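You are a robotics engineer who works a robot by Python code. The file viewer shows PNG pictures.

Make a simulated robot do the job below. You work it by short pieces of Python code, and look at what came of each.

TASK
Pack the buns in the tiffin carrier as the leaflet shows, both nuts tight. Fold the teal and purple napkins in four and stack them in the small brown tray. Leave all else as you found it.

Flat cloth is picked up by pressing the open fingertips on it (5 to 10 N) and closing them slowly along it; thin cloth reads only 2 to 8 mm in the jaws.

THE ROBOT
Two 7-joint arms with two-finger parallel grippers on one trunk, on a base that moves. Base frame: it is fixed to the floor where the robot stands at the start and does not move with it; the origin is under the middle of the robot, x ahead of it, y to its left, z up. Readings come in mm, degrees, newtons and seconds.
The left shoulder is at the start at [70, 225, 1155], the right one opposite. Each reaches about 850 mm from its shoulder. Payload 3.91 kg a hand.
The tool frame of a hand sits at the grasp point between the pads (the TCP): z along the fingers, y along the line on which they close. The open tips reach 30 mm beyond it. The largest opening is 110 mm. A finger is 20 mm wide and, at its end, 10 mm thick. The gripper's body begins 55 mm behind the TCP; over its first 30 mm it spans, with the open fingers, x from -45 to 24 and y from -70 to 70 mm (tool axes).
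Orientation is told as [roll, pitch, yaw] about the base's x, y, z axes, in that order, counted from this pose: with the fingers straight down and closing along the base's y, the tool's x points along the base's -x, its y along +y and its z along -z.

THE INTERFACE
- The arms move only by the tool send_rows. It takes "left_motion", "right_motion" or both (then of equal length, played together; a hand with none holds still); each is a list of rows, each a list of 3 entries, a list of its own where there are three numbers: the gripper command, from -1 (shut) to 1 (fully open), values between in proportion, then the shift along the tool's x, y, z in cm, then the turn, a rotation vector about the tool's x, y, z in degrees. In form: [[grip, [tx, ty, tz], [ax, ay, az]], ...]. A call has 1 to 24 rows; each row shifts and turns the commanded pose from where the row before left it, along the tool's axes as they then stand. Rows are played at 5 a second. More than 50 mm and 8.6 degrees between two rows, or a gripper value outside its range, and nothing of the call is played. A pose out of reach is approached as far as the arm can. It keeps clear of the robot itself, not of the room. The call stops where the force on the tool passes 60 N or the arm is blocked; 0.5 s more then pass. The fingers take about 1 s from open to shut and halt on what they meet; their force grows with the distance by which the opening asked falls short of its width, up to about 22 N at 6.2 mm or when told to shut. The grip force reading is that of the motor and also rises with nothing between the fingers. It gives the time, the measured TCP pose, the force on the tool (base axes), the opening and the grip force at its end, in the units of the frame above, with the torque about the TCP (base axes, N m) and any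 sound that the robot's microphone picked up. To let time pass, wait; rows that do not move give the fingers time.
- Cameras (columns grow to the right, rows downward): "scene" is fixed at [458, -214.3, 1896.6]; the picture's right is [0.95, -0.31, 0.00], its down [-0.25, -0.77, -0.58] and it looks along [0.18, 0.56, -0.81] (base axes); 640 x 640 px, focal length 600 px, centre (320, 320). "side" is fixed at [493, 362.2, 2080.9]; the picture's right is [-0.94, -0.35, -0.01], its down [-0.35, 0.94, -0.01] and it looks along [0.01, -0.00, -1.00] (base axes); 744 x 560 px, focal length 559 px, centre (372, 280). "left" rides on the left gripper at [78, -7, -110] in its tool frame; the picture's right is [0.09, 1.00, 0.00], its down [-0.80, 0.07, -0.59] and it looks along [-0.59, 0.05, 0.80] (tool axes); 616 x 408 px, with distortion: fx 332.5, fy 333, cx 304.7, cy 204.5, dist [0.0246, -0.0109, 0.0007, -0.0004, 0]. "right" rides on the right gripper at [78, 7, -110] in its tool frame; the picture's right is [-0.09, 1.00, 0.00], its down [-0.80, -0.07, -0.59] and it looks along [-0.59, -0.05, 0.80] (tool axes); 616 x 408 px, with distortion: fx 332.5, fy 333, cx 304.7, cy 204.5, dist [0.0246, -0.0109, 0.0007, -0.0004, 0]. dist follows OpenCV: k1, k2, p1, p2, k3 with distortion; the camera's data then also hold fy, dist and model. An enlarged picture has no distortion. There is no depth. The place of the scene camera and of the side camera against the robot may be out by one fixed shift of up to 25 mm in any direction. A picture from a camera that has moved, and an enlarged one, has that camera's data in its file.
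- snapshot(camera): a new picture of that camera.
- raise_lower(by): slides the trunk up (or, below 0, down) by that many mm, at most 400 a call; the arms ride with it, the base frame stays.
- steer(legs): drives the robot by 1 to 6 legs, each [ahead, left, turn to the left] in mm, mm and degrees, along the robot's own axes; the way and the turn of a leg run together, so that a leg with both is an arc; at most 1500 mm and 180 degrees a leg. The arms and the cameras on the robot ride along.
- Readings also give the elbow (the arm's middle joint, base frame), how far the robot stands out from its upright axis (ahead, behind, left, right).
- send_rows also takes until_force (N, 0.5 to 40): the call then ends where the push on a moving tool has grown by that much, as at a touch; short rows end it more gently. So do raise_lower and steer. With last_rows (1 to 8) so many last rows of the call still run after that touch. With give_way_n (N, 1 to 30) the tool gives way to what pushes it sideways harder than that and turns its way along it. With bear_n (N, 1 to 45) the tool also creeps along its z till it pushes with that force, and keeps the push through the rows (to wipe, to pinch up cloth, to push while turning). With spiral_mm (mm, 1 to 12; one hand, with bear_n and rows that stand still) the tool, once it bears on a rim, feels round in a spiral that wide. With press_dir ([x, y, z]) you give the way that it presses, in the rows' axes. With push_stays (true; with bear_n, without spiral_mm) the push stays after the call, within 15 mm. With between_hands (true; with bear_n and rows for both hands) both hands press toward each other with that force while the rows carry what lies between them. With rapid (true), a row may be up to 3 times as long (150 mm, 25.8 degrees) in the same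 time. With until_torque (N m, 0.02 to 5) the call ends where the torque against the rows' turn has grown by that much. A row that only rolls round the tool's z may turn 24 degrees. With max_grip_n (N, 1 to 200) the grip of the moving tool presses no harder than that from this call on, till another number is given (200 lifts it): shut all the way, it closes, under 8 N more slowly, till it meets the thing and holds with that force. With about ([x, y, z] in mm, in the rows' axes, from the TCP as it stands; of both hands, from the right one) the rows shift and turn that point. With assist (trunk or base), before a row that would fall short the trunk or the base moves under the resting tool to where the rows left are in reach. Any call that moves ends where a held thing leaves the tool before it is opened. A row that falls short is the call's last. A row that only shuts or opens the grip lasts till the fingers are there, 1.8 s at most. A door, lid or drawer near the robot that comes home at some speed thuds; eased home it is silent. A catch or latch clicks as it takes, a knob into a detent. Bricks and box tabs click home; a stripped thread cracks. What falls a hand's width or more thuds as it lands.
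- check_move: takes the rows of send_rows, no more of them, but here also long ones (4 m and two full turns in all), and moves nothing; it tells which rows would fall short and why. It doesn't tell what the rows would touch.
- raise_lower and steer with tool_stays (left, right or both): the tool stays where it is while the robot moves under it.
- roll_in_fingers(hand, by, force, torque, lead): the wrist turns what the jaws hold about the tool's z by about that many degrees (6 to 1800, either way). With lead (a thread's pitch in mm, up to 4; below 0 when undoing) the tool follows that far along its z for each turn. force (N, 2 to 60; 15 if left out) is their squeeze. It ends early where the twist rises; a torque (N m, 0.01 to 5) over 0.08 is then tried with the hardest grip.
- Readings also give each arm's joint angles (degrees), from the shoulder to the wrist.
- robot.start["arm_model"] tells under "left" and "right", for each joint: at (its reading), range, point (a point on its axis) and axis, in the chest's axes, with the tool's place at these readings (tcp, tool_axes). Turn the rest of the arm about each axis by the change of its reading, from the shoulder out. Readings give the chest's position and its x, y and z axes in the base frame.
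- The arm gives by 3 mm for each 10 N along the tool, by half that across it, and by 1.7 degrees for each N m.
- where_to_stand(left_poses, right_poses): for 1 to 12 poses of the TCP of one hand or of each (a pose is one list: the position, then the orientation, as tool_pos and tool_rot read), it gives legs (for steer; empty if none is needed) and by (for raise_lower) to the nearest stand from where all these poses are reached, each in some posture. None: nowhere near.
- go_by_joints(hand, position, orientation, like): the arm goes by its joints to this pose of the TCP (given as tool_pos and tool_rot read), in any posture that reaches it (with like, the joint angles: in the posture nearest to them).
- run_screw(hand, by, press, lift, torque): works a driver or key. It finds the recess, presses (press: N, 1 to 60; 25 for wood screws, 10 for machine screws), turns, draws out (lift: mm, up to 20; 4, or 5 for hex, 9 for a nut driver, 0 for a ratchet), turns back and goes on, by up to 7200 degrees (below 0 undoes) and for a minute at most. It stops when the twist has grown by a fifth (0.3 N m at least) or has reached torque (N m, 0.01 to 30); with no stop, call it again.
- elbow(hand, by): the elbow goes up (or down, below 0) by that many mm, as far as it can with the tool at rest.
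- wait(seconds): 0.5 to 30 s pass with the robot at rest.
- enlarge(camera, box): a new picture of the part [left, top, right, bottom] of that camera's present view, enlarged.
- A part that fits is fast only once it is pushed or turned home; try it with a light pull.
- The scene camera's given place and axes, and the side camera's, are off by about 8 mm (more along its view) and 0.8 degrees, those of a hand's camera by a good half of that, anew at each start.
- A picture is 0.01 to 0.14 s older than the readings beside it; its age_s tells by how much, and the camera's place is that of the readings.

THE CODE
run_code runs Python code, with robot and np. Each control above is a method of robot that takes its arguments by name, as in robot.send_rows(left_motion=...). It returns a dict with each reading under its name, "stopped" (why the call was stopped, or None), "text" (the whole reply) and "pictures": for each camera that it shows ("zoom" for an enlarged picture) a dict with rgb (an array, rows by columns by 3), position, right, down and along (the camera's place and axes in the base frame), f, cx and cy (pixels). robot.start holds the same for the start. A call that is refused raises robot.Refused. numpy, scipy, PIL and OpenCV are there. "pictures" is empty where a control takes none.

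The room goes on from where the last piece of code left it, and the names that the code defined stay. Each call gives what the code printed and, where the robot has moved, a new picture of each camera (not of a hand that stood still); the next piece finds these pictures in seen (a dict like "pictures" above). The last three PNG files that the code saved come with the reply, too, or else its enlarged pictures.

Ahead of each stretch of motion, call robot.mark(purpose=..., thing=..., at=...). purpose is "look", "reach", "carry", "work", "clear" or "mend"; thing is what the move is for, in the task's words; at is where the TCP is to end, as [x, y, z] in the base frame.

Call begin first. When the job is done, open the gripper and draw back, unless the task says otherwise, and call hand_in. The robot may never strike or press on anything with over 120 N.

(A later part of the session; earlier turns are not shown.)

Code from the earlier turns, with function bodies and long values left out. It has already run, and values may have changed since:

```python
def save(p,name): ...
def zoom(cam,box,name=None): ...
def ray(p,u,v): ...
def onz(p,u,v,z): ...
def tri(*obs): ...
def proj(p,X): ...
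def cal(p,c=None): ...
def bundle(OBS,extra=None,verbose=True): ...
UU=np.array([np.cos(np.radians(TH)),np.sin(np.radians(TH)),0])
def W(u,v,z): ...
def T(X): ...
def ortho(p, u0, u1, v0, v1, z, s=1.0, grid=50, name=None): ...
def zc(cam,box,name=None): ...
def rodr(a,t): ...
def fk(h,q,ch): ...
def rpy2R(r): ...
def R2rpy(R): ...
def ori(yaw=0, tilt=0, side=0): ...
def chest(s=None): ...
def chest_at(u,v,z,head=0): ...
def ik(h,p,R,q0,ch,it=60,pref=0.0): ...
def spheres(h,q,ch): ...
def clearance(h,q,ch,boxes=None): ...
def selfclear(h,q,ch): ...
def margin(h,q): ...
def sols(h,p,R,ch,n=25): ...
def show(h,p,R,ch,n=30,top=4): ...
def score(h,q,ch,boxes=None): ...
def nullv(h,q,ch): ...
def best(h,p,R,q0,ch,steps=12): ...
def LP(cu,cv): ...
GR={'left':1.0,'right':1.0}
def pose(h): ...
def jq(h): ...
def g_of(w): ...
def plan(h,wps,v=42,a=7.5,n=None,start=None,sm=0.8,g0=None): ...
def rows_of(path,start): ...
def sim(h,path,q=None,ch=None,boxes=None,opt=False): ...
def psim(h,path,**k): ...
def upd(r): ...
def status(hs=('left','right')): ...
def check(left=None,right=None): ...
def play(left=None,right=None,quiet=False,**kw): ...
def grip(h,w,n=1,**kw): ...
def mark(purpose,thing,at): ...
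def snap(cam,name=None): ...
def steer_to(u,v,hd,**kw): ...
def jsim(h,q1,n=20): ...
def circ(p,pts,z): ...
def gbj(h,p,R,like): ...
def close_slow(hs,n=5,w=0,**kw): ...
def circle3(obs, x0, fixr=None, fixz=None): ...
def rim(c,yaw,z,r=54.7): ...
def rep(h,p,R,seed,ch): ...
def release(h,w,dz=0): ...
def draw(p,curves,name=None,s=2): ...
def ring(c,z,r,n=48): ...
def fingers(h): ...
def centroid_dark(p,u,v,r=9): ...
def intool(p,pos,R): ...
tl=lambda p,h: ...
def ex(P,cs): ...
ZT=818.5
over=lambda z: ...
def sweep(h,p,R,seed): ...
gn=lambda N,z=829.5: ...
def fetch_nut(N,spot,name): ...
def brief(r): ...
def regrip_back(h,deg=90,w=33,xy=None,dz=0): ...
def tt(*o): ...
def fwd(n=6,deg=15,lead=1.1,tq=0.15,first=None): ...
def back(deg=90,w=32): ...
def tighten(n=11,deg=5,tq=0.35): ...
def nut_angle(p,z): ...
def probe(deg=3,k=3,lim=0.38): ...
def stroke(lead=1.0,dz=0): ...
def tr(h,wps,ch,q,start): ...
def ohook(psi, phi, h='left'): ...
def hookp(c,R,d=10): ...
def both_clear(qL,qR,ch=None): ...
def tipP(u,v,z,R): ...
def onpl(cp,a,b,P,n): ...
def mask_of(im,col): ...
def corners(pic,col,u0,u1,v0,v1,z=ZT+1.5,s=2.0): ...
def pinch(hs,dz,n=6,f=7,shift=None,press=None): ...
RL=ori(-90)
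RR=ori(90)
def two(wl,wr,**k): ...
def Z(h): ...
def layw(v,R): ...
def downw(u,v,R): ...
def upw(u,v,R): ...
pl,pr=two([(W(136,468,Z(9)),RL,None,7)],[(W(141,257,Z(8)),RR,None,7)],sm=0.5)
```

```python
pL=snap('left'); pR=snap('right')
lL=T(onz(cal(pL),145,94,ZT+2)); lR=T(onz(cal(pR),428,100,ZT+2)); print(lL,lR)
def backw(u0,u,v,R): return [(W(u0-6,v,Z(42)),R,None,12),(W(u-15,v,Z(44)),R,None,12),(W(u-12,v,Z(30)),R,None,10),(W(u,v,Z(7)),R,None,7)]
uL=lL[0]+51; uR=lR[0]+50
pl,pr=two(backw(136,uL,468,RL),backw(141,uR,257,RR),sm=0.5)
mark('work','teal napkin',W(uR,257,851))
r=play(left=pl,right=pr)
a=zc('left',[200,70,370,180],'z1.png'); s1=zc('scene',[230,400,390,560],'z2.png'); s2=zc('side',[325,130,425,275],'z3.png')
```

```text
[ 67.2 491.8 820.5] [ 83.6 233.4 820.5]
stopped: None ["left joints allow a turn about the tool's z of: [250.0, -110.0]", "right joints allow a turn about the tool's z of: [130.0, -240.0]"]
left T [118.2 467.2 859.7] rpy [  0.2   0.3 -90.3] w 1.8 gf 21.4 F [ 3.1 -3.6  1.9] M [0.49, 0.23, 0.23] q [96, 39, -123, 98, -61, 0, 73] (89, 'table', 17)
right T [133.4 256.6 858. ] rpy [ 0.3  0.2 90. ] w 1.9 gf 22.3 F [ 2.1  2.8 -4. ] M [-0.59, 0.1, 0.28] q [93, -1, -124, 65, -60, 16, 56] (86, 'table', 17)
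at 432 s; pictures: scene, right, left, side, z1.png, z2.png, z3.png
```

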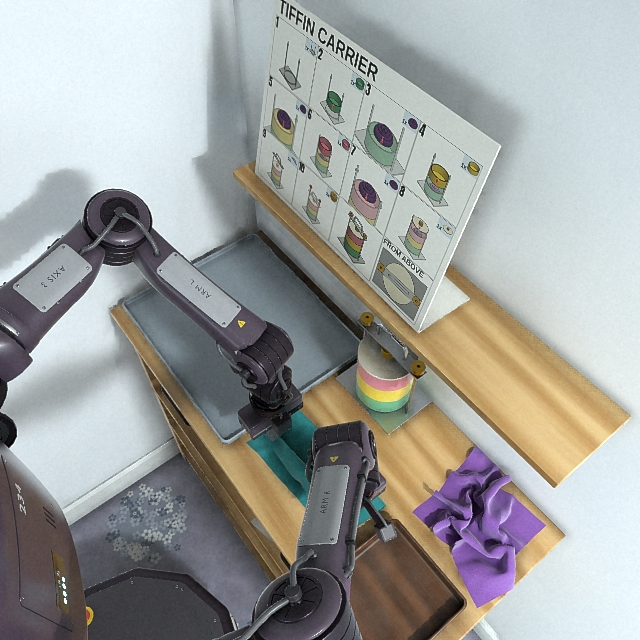

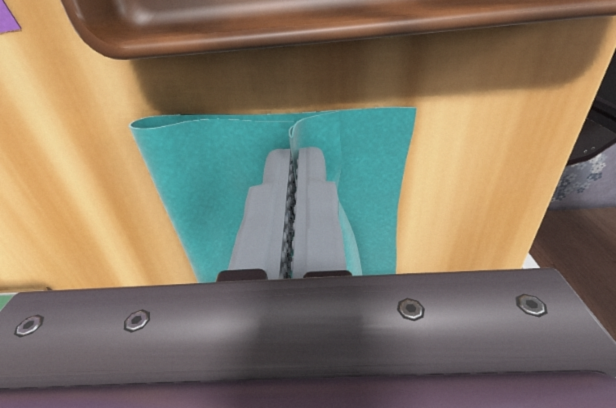

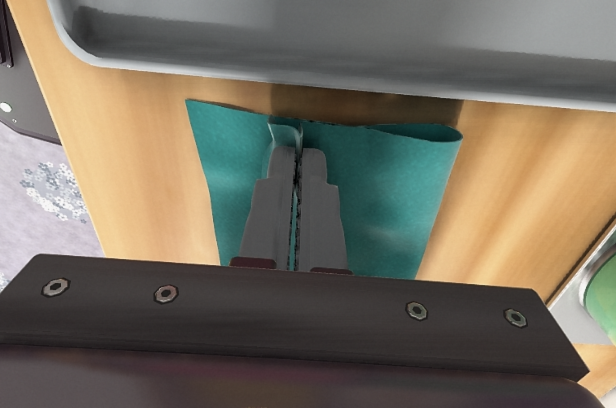

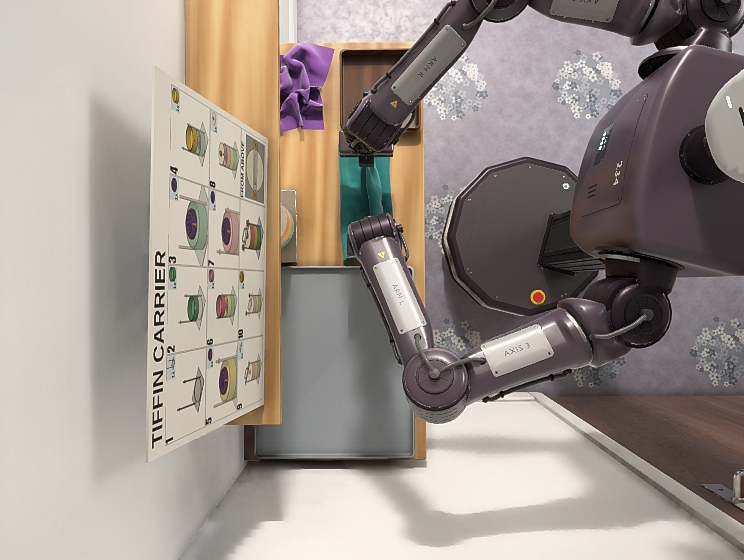

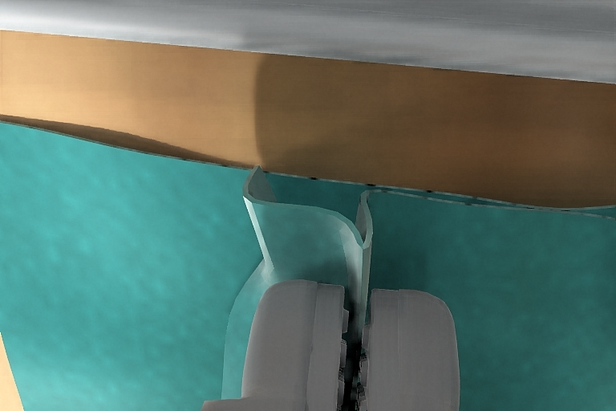

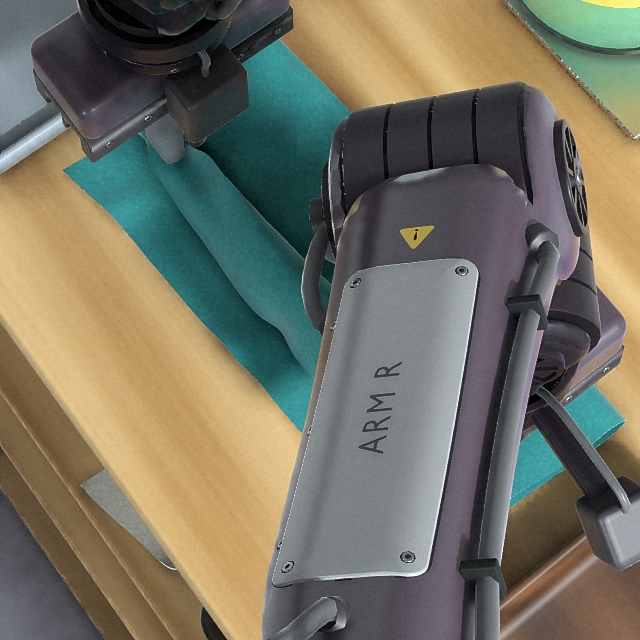

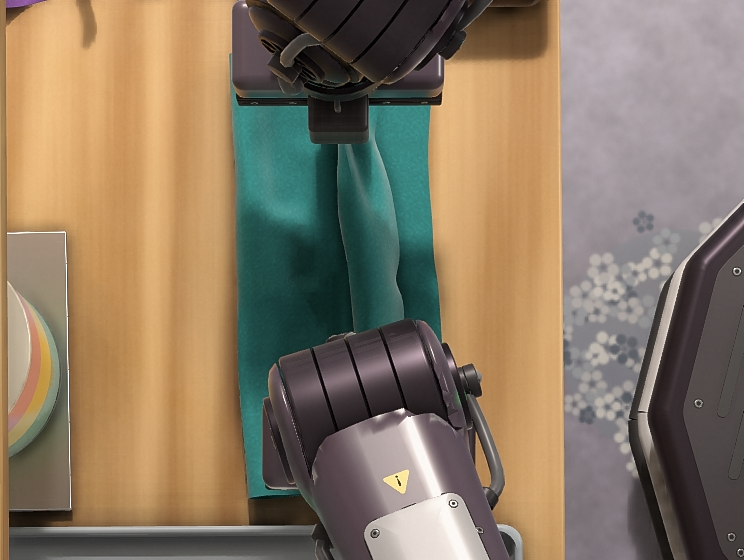

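```python
def unpinch(h,dirv,w=40,zt=850.3,n=5):
    p,R=pose(h); p0=np.array([p[0],p[1],zt])
    pa=[(p+(p0-p)*k,R,-1) for k in (0.6,1,1)]
    for k in np.linspace(0,1,n+1)[1:]: pa.append((p0+dirv*(w/2-1)*k,R,g_of(2+(w-2)*k)))
    pa.append(pa[-1]); return pa
pl=unpinch('left',-UU); pr=unpinch('right',-UU)
mark('work','teal napkin',pr[-1][0])
r=play(left=pl,right=pr)
a=zc('left',[150,70,370,190],'z1.png'); b=zc('right',[220,70,440,190],'z2.png'); s2=zc('side',[325,130,425,275],'z3.png')
```

```text
stopped: None ["left joints allow a turn about the tool's z of: [250.0, -100.0]", "right joints allow a turn about the tool's z of: [130.0, -240.0]"]
left T [100.9 467.6 852.4] rpy [  0.1   0.1 -90.2] w 39.5 gf 0.0 F [ 7.5 -3.4  8.3] M [0.77, 0.72, 0.12] q [95, 40, -123, 101, -60, -2, 74] (81, 'table', 17)
right T [115.5 256.9 852.3] rpy [ 0.2  0.3 90.1] w 39.8 gf 0.0 F [3.8 2.  0.2] M [-0.39, 0.26, 0.27] q [93, 1, -125, 70, -58, 14, 58] (81, 'table', 16)
at 434 s; pictures: scene, right, left, side, z1.png, z2.png, z3.png
```

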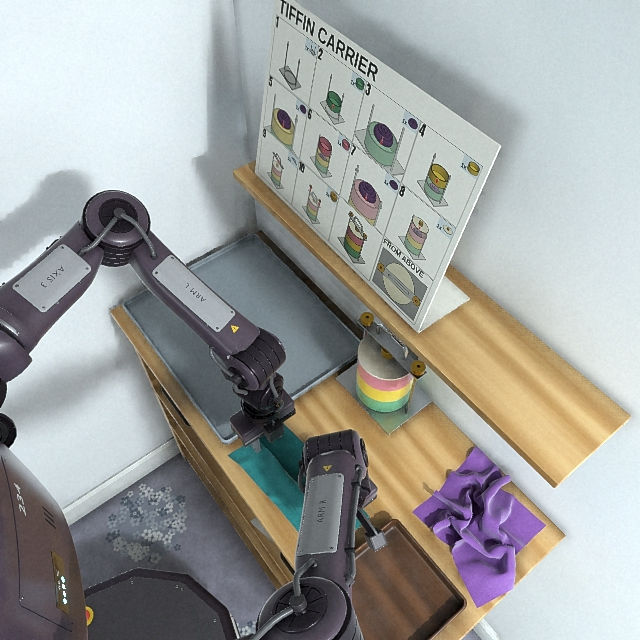

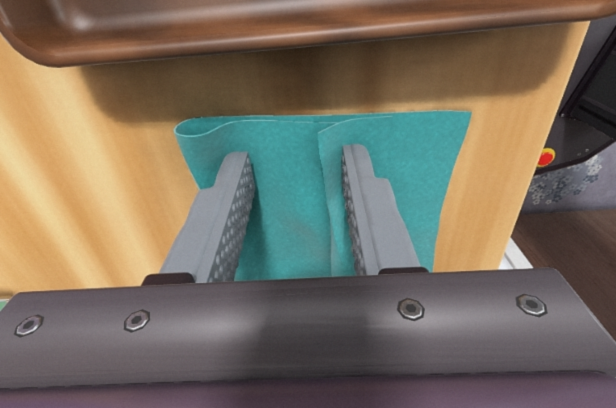

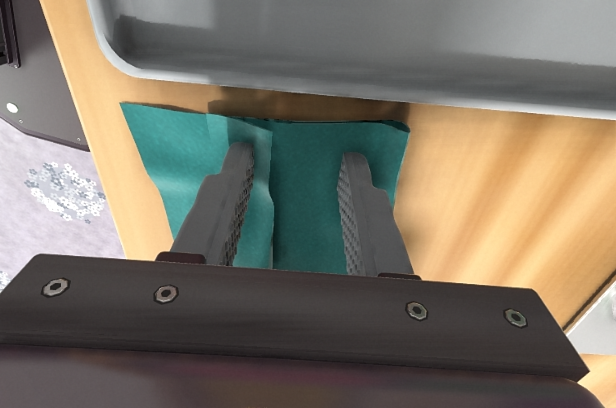

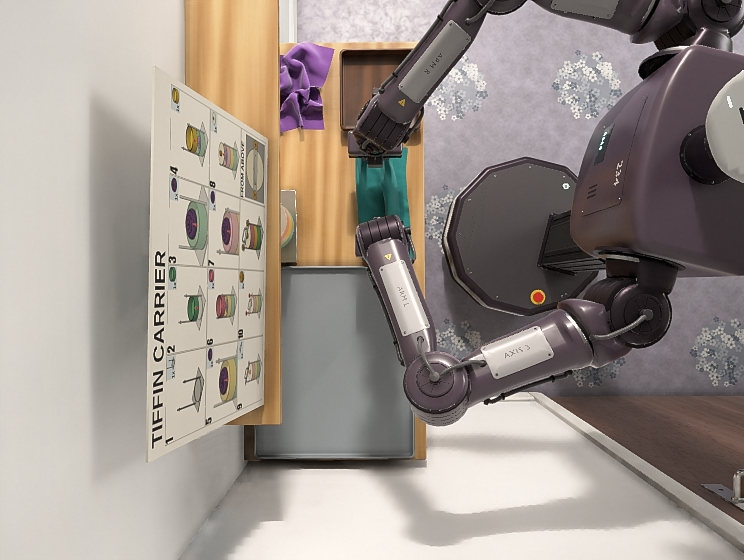

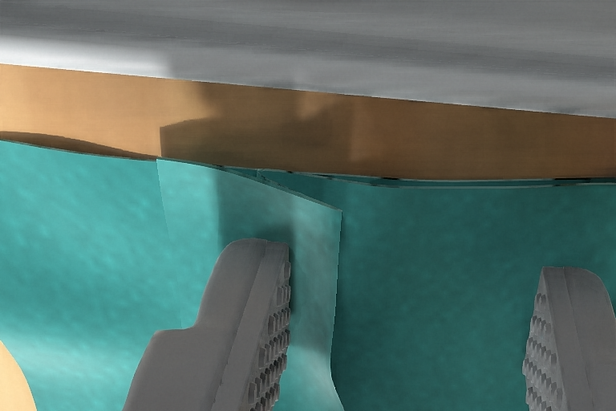

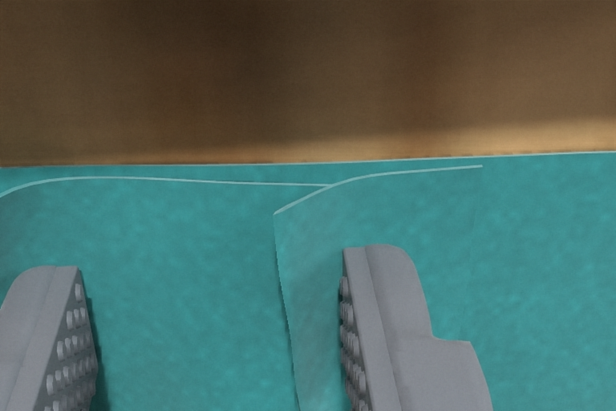

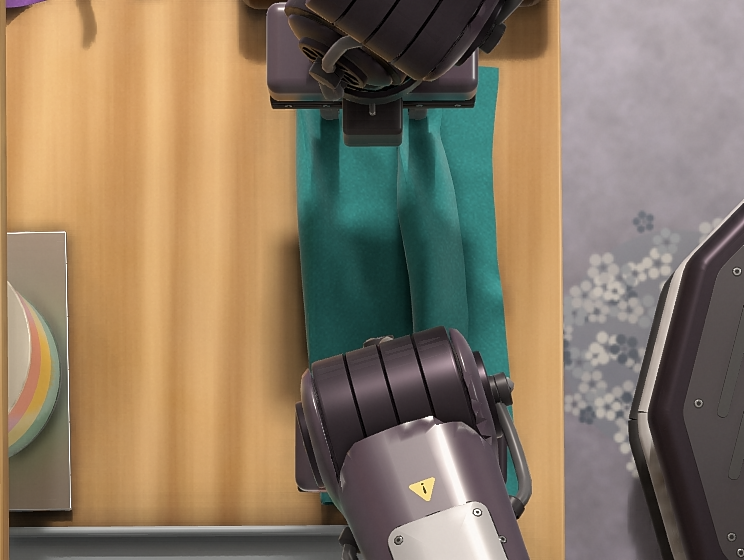

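```python
pL=zc('left',[100,80,430,200]); pR=zc('right',[160,80,490,200])
a=ortho(pL,20,170,440,510,ZT+3,6,grid=10); b=ortho(pR,40,190,220,290,ZT+3,6,grid=10); save(np.hstack([a,b]),'o1.png')
a=zc('left',[195,100,285,150],'z1.png'); b=zc('right',[305,100,400,150],'z2.png')
```

```text
at 434 s; pictures: o1.png, z1.png, z2.png
```

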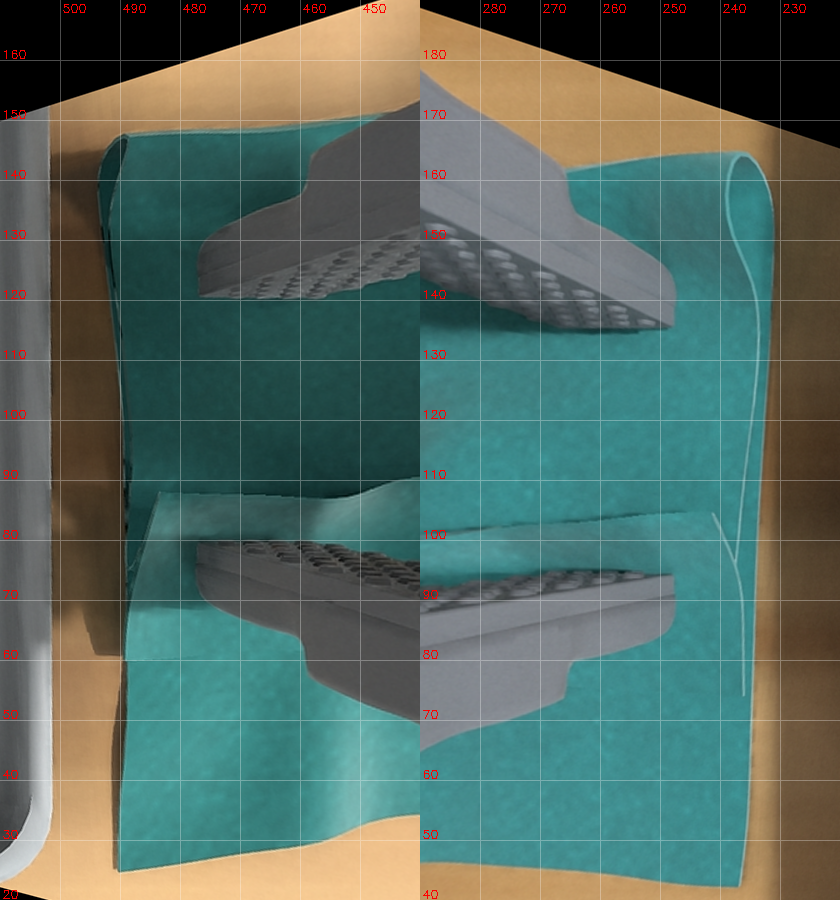

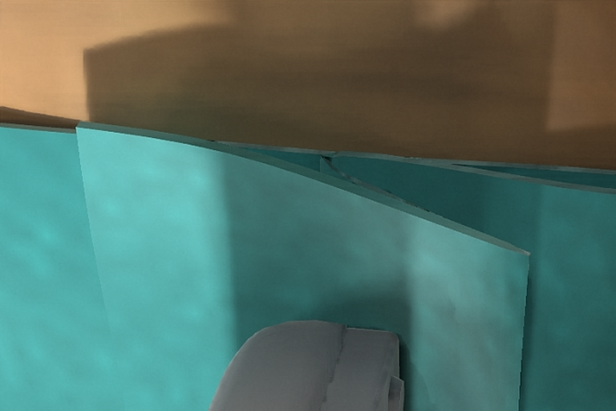

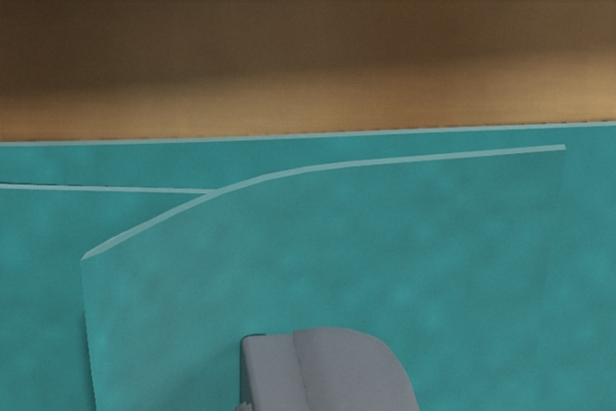

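```python
mark('mend','teal napkin pleat',W(80,467,851))
pl=[(W(100,467.5,858),RL,g_of(40)),(W(95.5,467.5,858),RL,g_of(50)),(W(95.5,467.5,858),RL,g_of(50))]
pr=[(W(115,257,858),RR,g_of(40)),(W(110,257,858),RR,g_of(50)),(W(110,257,858),RR,g_of(50))]
play(left=pl,right=pr)
def spread(h,uf,v,R,w0,w1,zt,n=6):
    # far finger's inner face stays at uf
    pa=[(W(uf-w0/2,v,z),R,g_of(w0)) for z in (853,zt,zt)]
    for w in np.linspace(w0,w1,n+1)[1:]: pa.append((W(uf-w/2,v,zt),R,g_of(w)))
    return pa+[pa[-1]]
pl=spread('left',120.5,467.5,RL,50,82,849.5); pr=spread('right',135,257,RR,50,81,849.3)
r=play(left=pl,right=pr)
pL=zc('left',[60,80,430,200]); pR=zc('right',[160,80,530,200])
a=ortho(pL,0,170,440,510,ZT+3,5,grid=10); b=ortho(pR,20,190,220,290,ZT+3,5,grid=10); save(np.hstack([a,b]),'o1.png')
s2=zc('side',[325,130,425,275],'z3.png')
```

```text
stopped: None ["left joints allow a turn about the tool's z of: [250.0, -100.0]", "right joints allow a turn about the tool's z of: [130.0, -250.0]"]
left T [ 94.  468.1 854.1] rpy [  0.    0.  -89.7] w 50.6 gf 0.0 F [ 3.3 -4.4 -1.5] M [0.8, 0.34, 0.12] q [95, 40, -122, 103, -60, -3, 76] (83, 'table', 17)
right T [109.3 256.9 855.8] rpy [ 0.  -0.1 90.1] w 49.8 gf 0.1 F [ 1.8  2.4 -4.6] M [-0.56, 0.01, 0.15] q [94, 2, -124, 74, -58, 13, 60] (84, 'table', 16)
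stopped: None ["left joints allow a turn about the tool's z of: [260.0, -100.0]", "right joints allow a turn about the tool's z of: [130.0, -250.0]"]
left T [ 79.9 467.5 851.8] rpy [  0.    0.  -90.2] w 81.3 gf 0.1 F [ 6.3 -3.   3.5] M [0.72, 0.57, 0.14] q [94, 40, -123, 105, -60, -5, 76] (81, 'table', 17)
right T [ 95.2 257.2 851.6] rpy [ 0.   0.  90.1] w 80.3 gf 0.1 F [5.  2.9 3.4] M [-0.53, 0.17, 0.2] q [93, 4, -124, 76, -58, 10, 61] (80, 'table', 16)
at 437 s; pictures: scene, right, left, side, o1.png, z3.png
```

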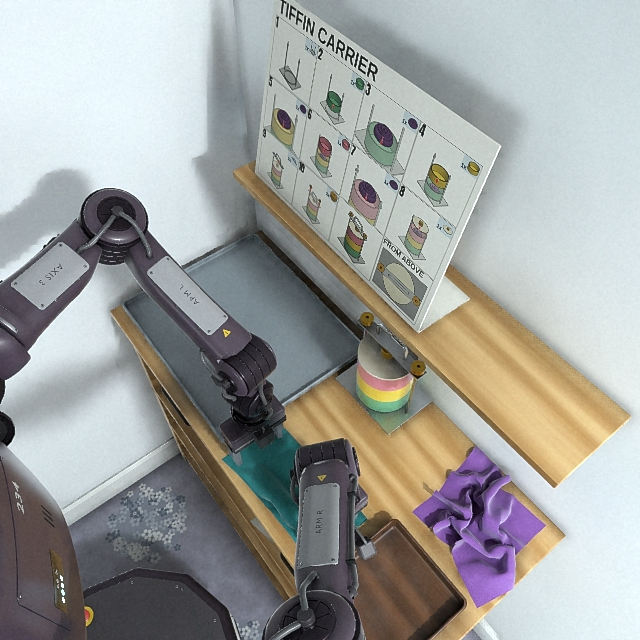

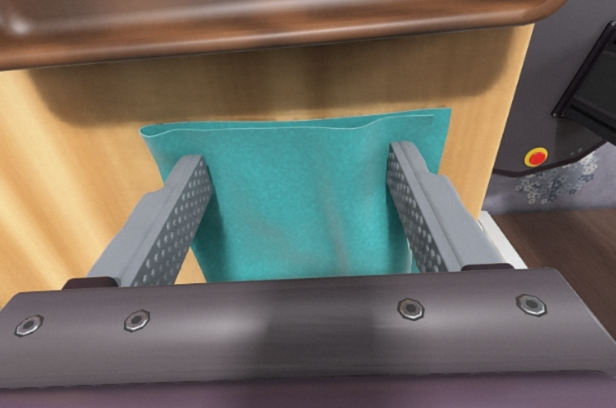

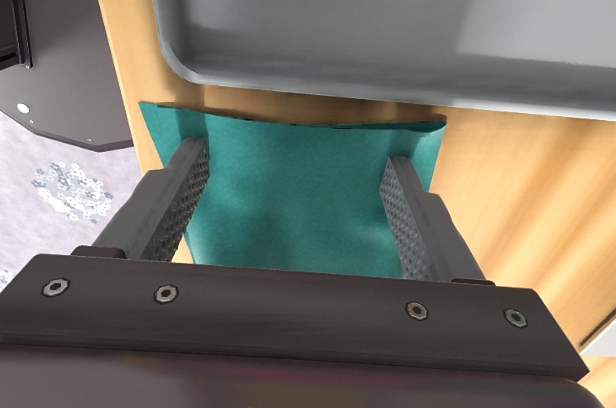

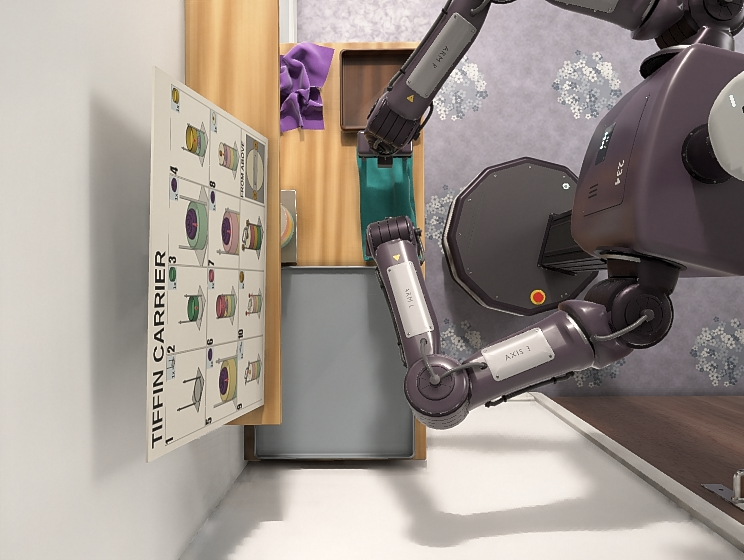

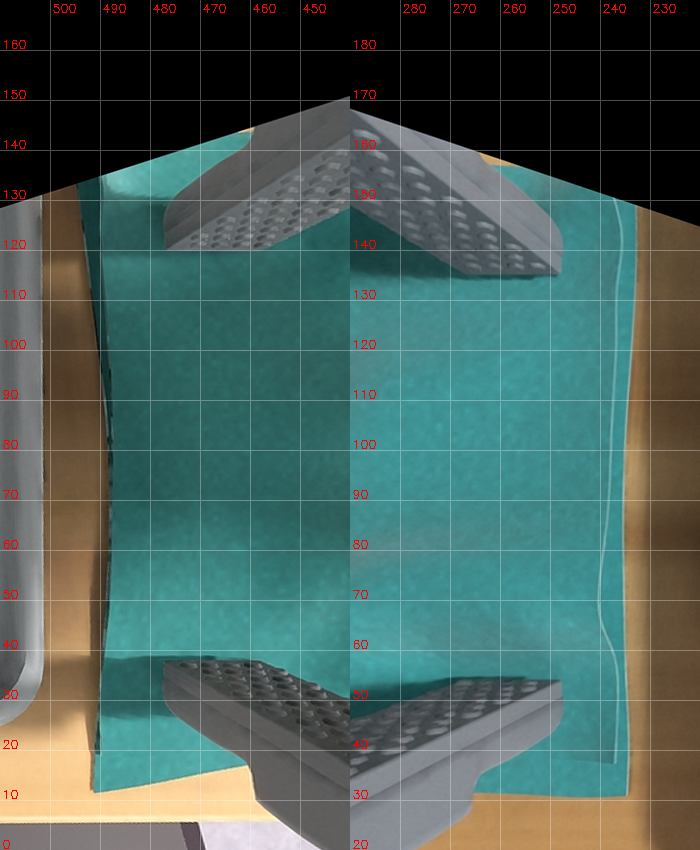

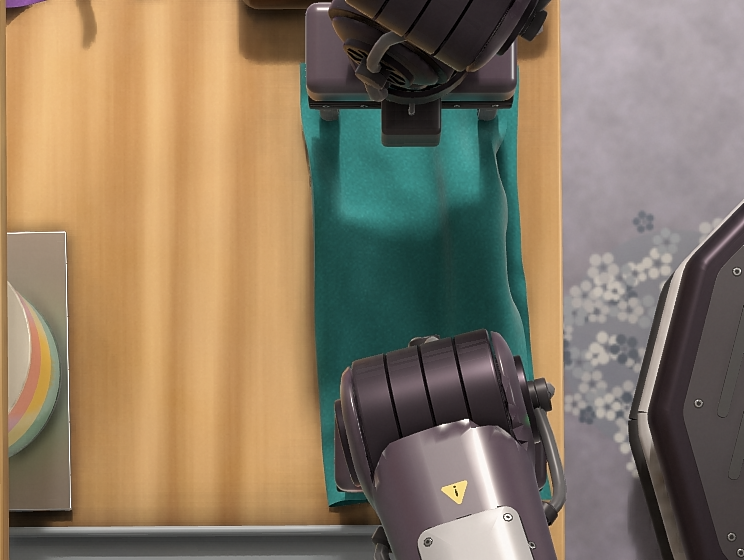

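```python
Rm=ori(4.5)
pl=plan('left',[(W(80,467.5,880),RL,None,15),(W(70,540,940),ori(-80),g_of(45))])
pr=plan('right',[(W(95,257,880),RR,None,15),(W(90,310,900),ori(45),g_of(50)),(W(86,363.5,890),Rm,g_of(40)),(W(86,363.5,872),Rm,None,14)],a=8.3)
sl=psim('left',pl); sr=psim('right',pr)
n=max(len(pl),len(pr)); print(min([both_clear(sl['qs'][min(i,len(pl)-1)],sr['qs'][min(i,len(pr)-1)]) for i in range(n)]))
check(left=pl,right=pr)
mark('reach','teal napkin middle',W(86,363.5,852))
r=play(left=pl,right=pr)
pR=snap('right'); a=ortho(pR,-10,200,215,515,ZT+3,3,grid=25,name='o1.png')
```

```text
left 7 {'q': [107, 59, -122, 118, -71, 0, 81], 'clear': (82, 'table', 17, 0), 'margin': 13, 'err': np.float64(0.3)}
right 16 {'q': [83, -8, -106, 64, -74, 0, 145], 'clear': (83, 'table', 16, 0), 'margin': 9, 'err': np.float64(0.4)}
47
every row is in reach
stopped: None ["left joints allow a turn about the tool's z of: [250.0, -90.0]", "right joints allow a turn about the tool's z of: [30.0, -160.0]"]
left T [ 68.3 539.6 937.8] rpy [  0.1   0.  -80. ] w 44.6 gf 0.0 F [ 2.6 -3.9  0.7] M [0.75, 0.24, 0.08] q [107, 59, -122, 119, -71, -1, 82] (116, 'lwall', 3)
right T [ 85.8 364.2 869.5] rpy [0.1 0.3 4.4] w 41.0 gf 0.1 F [-0.5  3.9  0.2] M [-0.98, -0.19, 0.54] q [84, -8, -108, 66, -72, 2, 146] (98, 'table', 17)
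at 441 s; pictures: scene, right, left, side, o1.png
```

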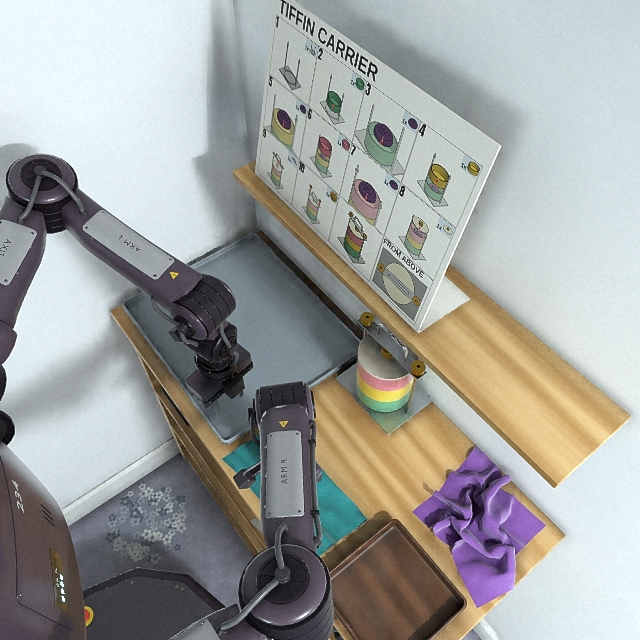

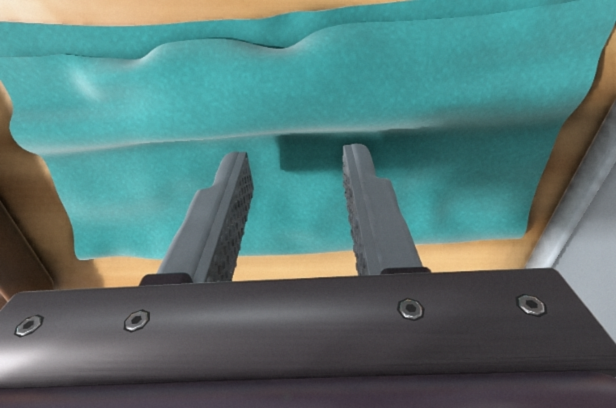

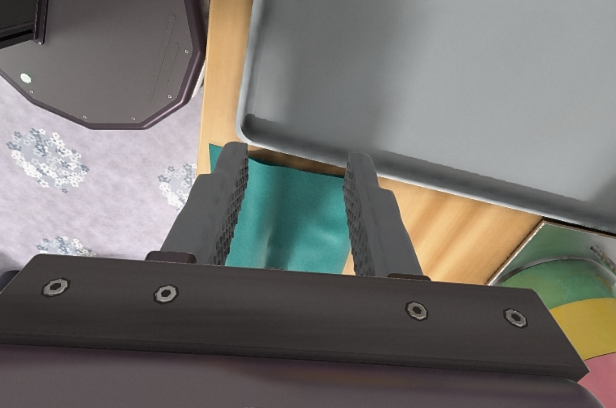

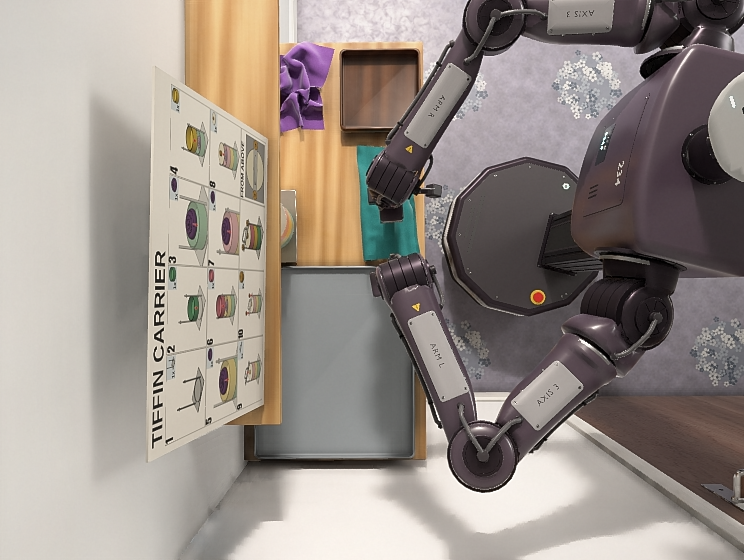

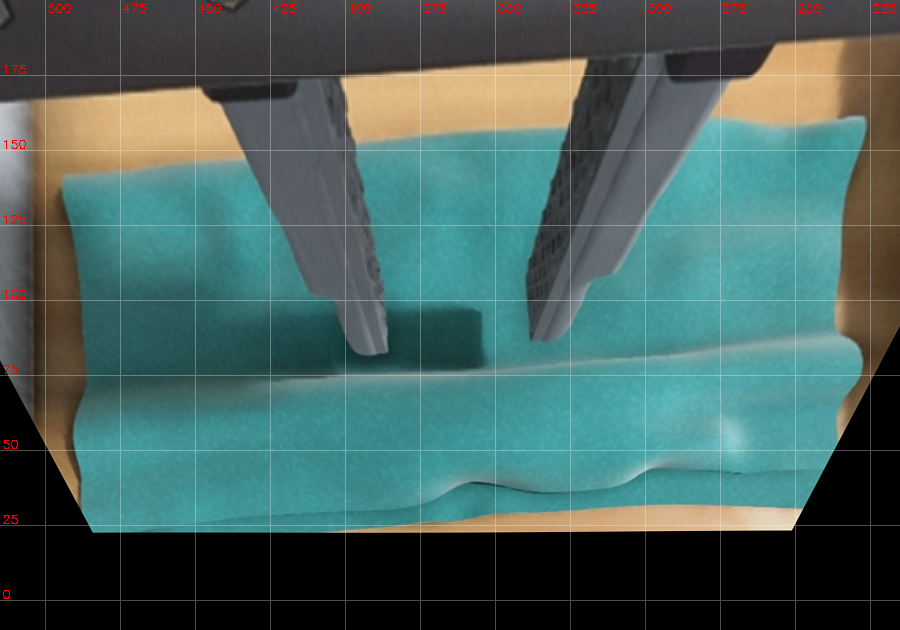

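```python
def pinchp(h,P,R,zt,n=6):
    p,_=pose(h); P=np.array([P[0],P[1],zt]); g=GR[h]
    pa=plan(h,[(P+[0,0,5],R,None,12),(P,R,None,4)],sm=0.5)+[(P,R,g)]
    return pa+[(P,R,float(x)) for x in np.linspace(g,-1,n+1)[1:]]+[(P,R,-1)]
r=play(right=pinchp('right',W(88.5,362,0),Rm,849.3))
```

```text
stopped: None ["right joints allow a turn about the tool's z of: [40.0, -150.0]"]
right T [ 88.4 361.4 851.3] rpy [-0.1 -0.2  4.4] w 4.8 gf 3.7 F [0.3 3.2 2.8] M [-0.67, -0.11, 0.35] q [82, -8, -109, 64, -70, 1, 145] (80, 'table', 16)
at 449 s; pictures: scene, right, side
```

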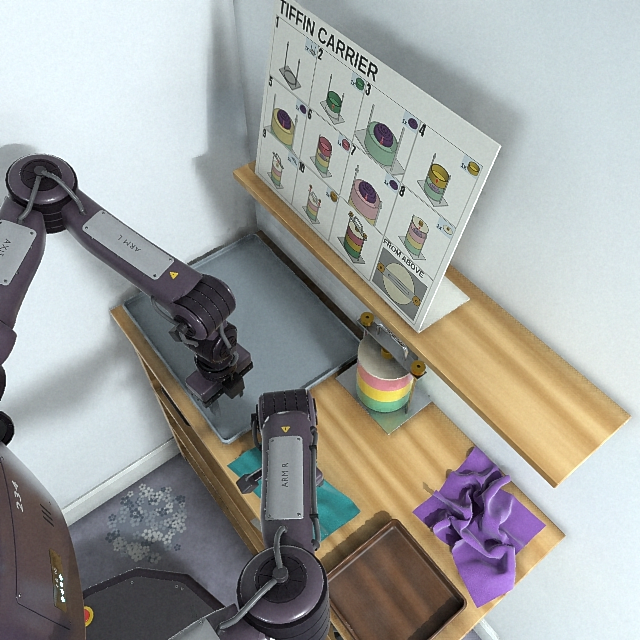

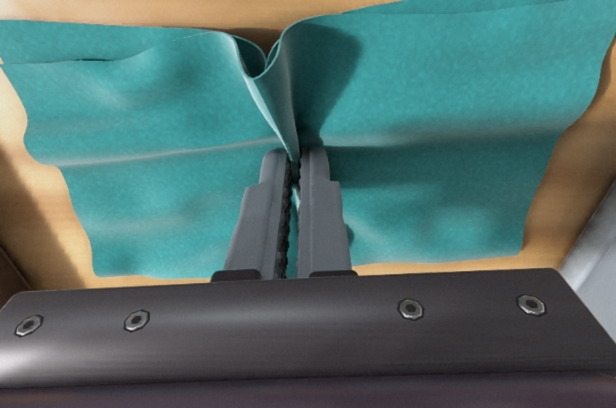

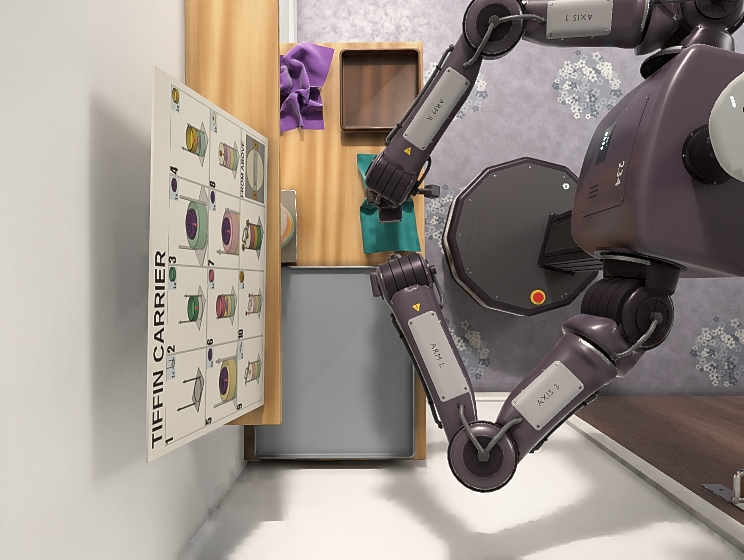

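```python
print(r['text'][-700:])
r=grip('right',0,n=1); status(['right'])
a=zc('right',[190,0,400,180],'z1.png')
```

```text
8, -70.9, -0.8, 81.7]
left_elbow: [268.0, 529.0, 1298.0]
right_tool_pos: [535.5, 171.6, 851.3]
right_tool_rot: [-0.1, -0.2, 24.6]
right_ft_force: [-0.8, 3.1, 2.8]
right_mean force: [-1.05, 3.23, 2.77]
right_ft_torque: [-0.59, -0.34, 0.35]
right_width: 4.8
right_gripper_force: 3.7
right_joint angles: [82.5, -8.5, -109.4, 63.5, -70.2, 0.9, 144.8]
right_elbow: [458.0, -90.0, 1214.0]
right joints allow a turn about the tool's z of: [40.0, -150.0]
trunk travel left (down, up): [-753.0, 187.0]
robot x, y, heading: [84.0, 33.8, 5.5]
stands out: [510.0, 260.0, 550.0, 280.0]
chest position: [87.6, 36.5, 1258.8]
chest axes: [[0.9947, 0.1028, -0.0038], [-0.1028, 0.9947, -0.0019], [0.0035, 0.0022, 1.0]]
right width 4.8 gf 3.1 None
right T [ 88.4 361.4 851.3] rpy [-0.1 -0.2  4.4] w 4.8 gf 3.1 F [0.5 3.3 2.8] M [-0.66, -0.08, 0.34] q [82, -8, -109, 64, -70, 1, 145] (80, 'table', 16)
at 449 s; pictures: scene, side, z1.png
```

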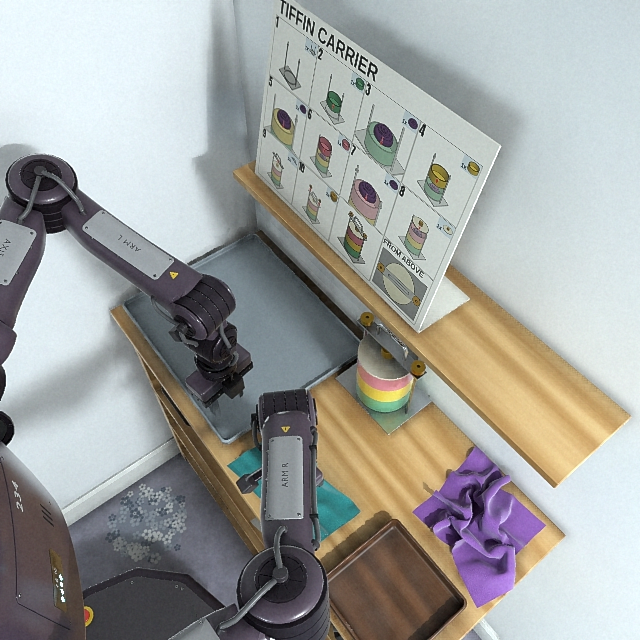

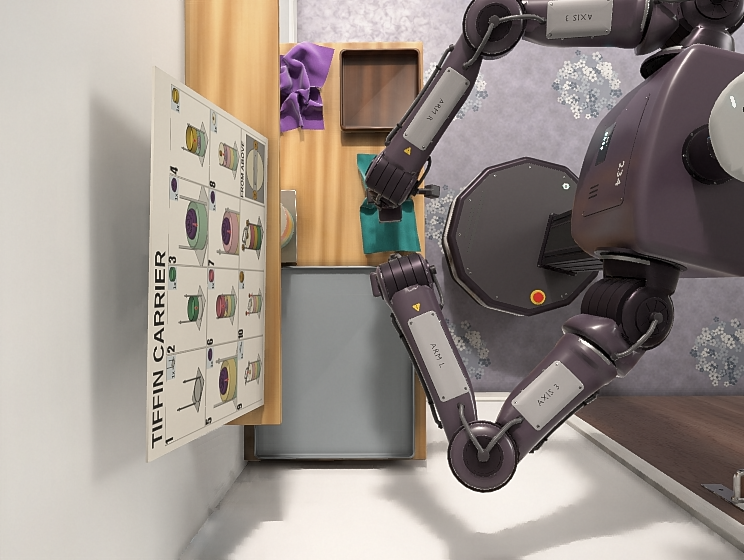

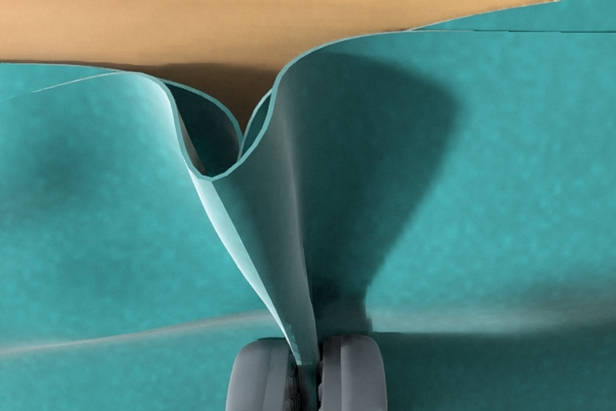

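```python
r=upd(robot.send_rows(right_motion=[[g_of(8),[0,0,0],[0,0,0]],[-1,[0,0,0],[0,0,0]],[-1,[0,0,0],[0,0,0]]],max_grip_n=200)); GR['right']=-1
print(r['t'],r['stopped']); status(['right'])
```

```text
456.1 None
right T [ 89.5 361.3 852. ] rpy [-0.2  0.   4.4] w 8.6 gf 3.0 F [-1.   2.9 -0.9] M [-0.69, -0.26, 0.35] q [82, -9, -109, 63, -70, 1, 144] (81, 'table', 16)
at 456 s; pictures: scene, right, side
```

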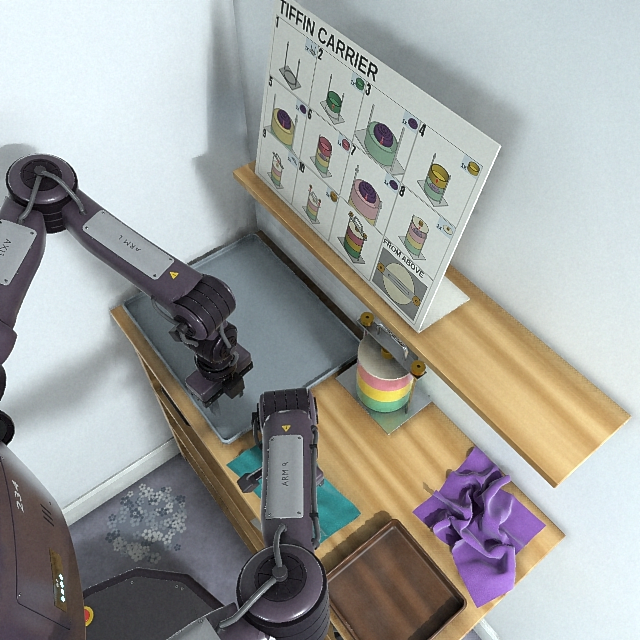

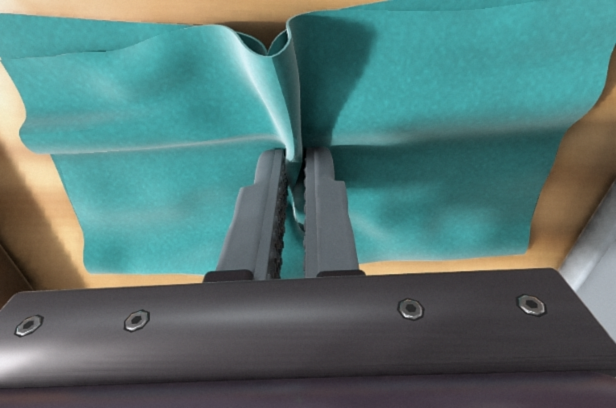

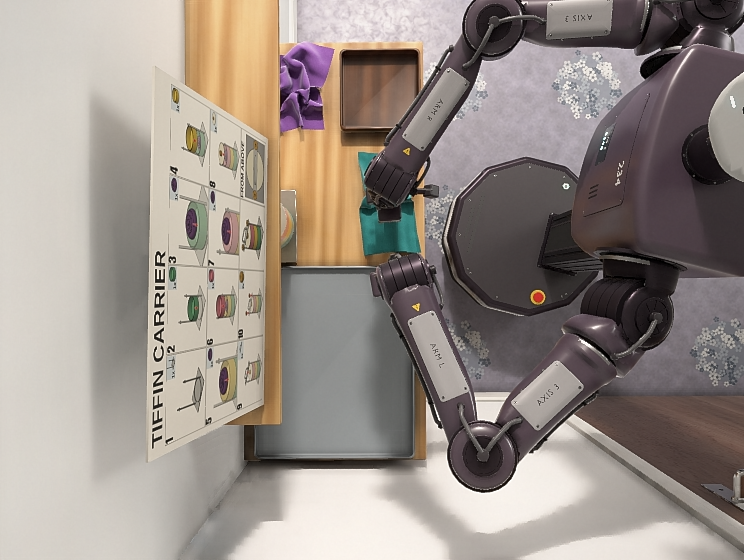

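```python
print(r['text'])
a=zc('right',[230,110,370,250],'z1.png')
```

```text
t: 456.1
left_tool_pos: [455.0, 331.9, 937.8]
left_tool_rot: [0.1, 0.0, -59.8]
left_ft_force: [4.2, -0.7, -0.6]
left_mean force: [3.99, -1.44, -0.34]
left_ft_torque: [0.36, 0.54, 0.09]
left_width: 44.6
left_gripper_force: 0.1
left_joint angles: [106.9, 59.0, -121.6, 118.9, -70.9, -0.8, 81.7]
left_elbow: [268.0, 529.0, 1298.0]
right_tool_pos: [536.6, 171.9, 852.0]
right_tool_rot: [-0.2, 0.0, 24.6]
right_ft_force: [-1.9, 2.4, -0.9]
right_mean force: [-2.39, 1.94, -0.97]
right_ft_torque: [-0.56, -0.48, 0.35]
right_width: 8.6
right_gripper_force: 3.0
right_joint angles: [82.5, -8.8, -109.4, 62.9, -70.4, 1.2, 144.5]
right_elbow: [458.0, -89.0, 1214.0]
right joints allow a turn about the tool's z of: [40.0, -150.0]
trunk travel left (down, up): [-754.0, 186.0]
robot x, y, heading: [84.0, 33.8, 5.5]
stands out: [510.0, 260.0, 550.0, 280.0]
chest position: [87.9, 36.6, 1258.8]
chest axes: [[0.9947, 0.1028, -0.004], [-0.1028, 0.9947, -0.002], [0.0038, 0.0024, 1.0]]
at 456 s; pictures: z1.png
```

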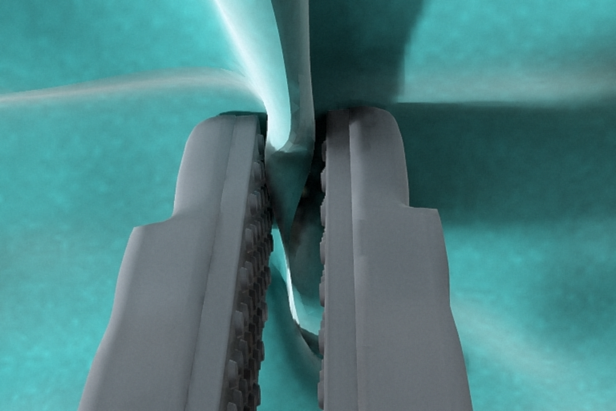

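```python
r=upd(robot.send_rows(right_motion=[[-1,[0,0,-0.15],[0,0,0]],[-1,[0,0,-0.15],[0,0,0]],[-1,[0,0,0],[0,0,0]],[-1,[0,0,0],[0,0,0]]]))
print(r['t'],r['stopped']); status(['right'])
a=zc('right',[230,110,370,250],'z1.png')
```

```text
457.4 None
right T [ 88.4 361.1 852.5] rpy [ 0.1 -0.1  4.4] w 2.7 gf 12.0 F [-0.1  2.  -1.7] M [-0.47, -0.18, 0.29] q [82, -8, -109, 64, -70, 1, 145] (81, 'table', 17)
at 457 s; pictures: scene, right, side, z1.png
```

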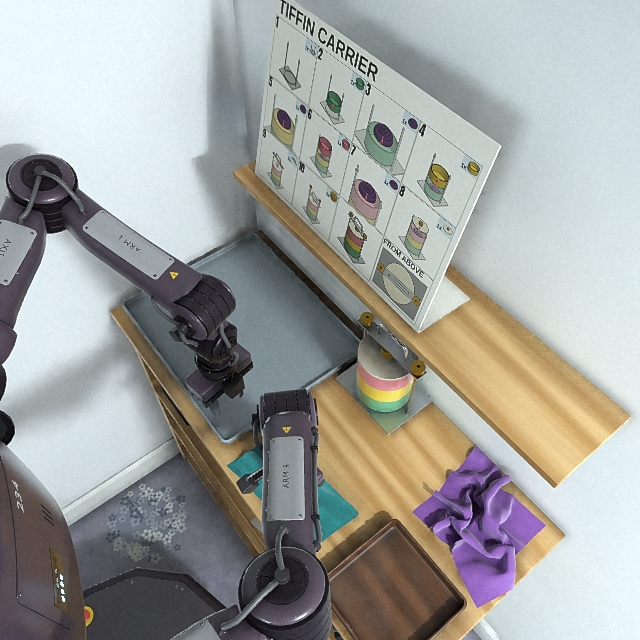

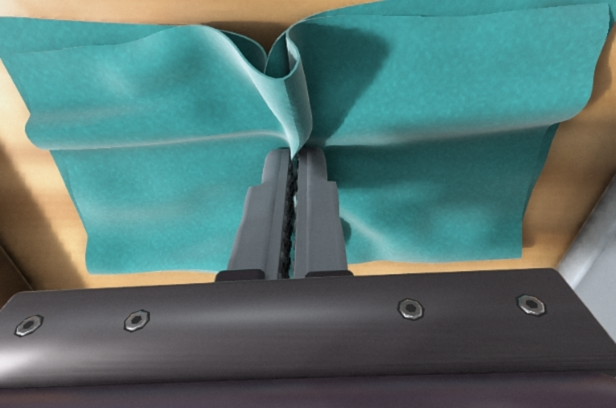

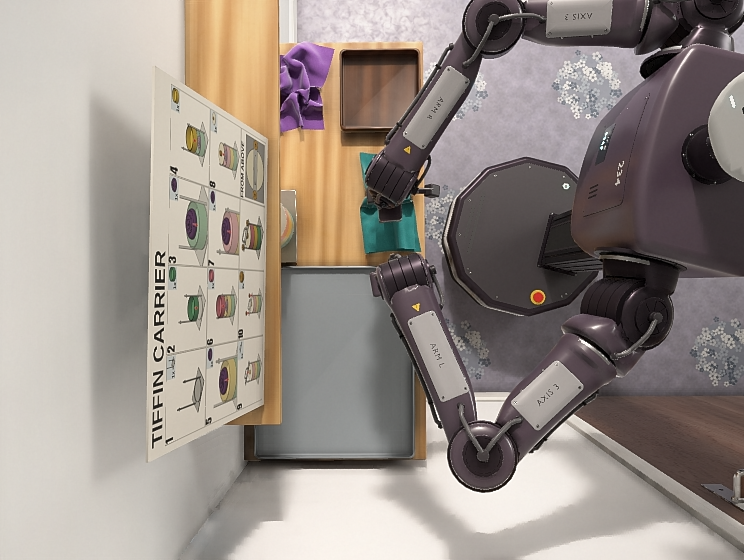

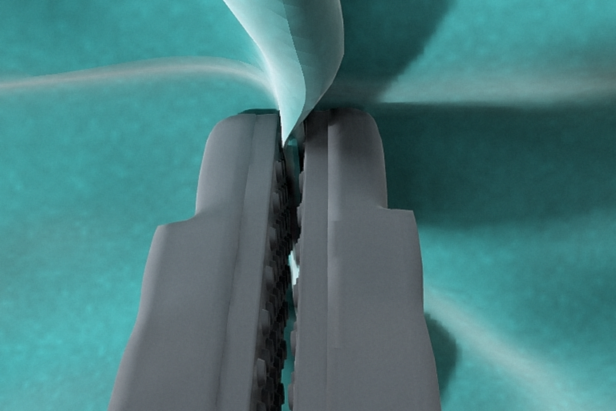

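```python
mark('work','teal napkin',W(88.5,361.5,990))
r=play(right=plan('right',[(None,None,None,40,1),(W(88.5,361.3,880),Rm,None,8)],sm=0.5))
a=zc('right',[160,0,440,200],'z1.png'); b=zc('scene',[200,410,390,570],'z2.png')
```

```text
stopped: None ["right joints allow a turn about the tool's z of: [30.0, -170.0]"]
right T [ 87.8 361.5 879.7] rpy [-0.1 -0.3  4.4] w 2.6 gf 21.9 F [-0.7  3.4 -2.4] M [-0.76, -0.25, 0.28] q [85, -7, -107, 67, -73, 1, 146] (108, 'table', 16)
at 459 s; pictures: scene, right, side, z1.png, z2.png
```

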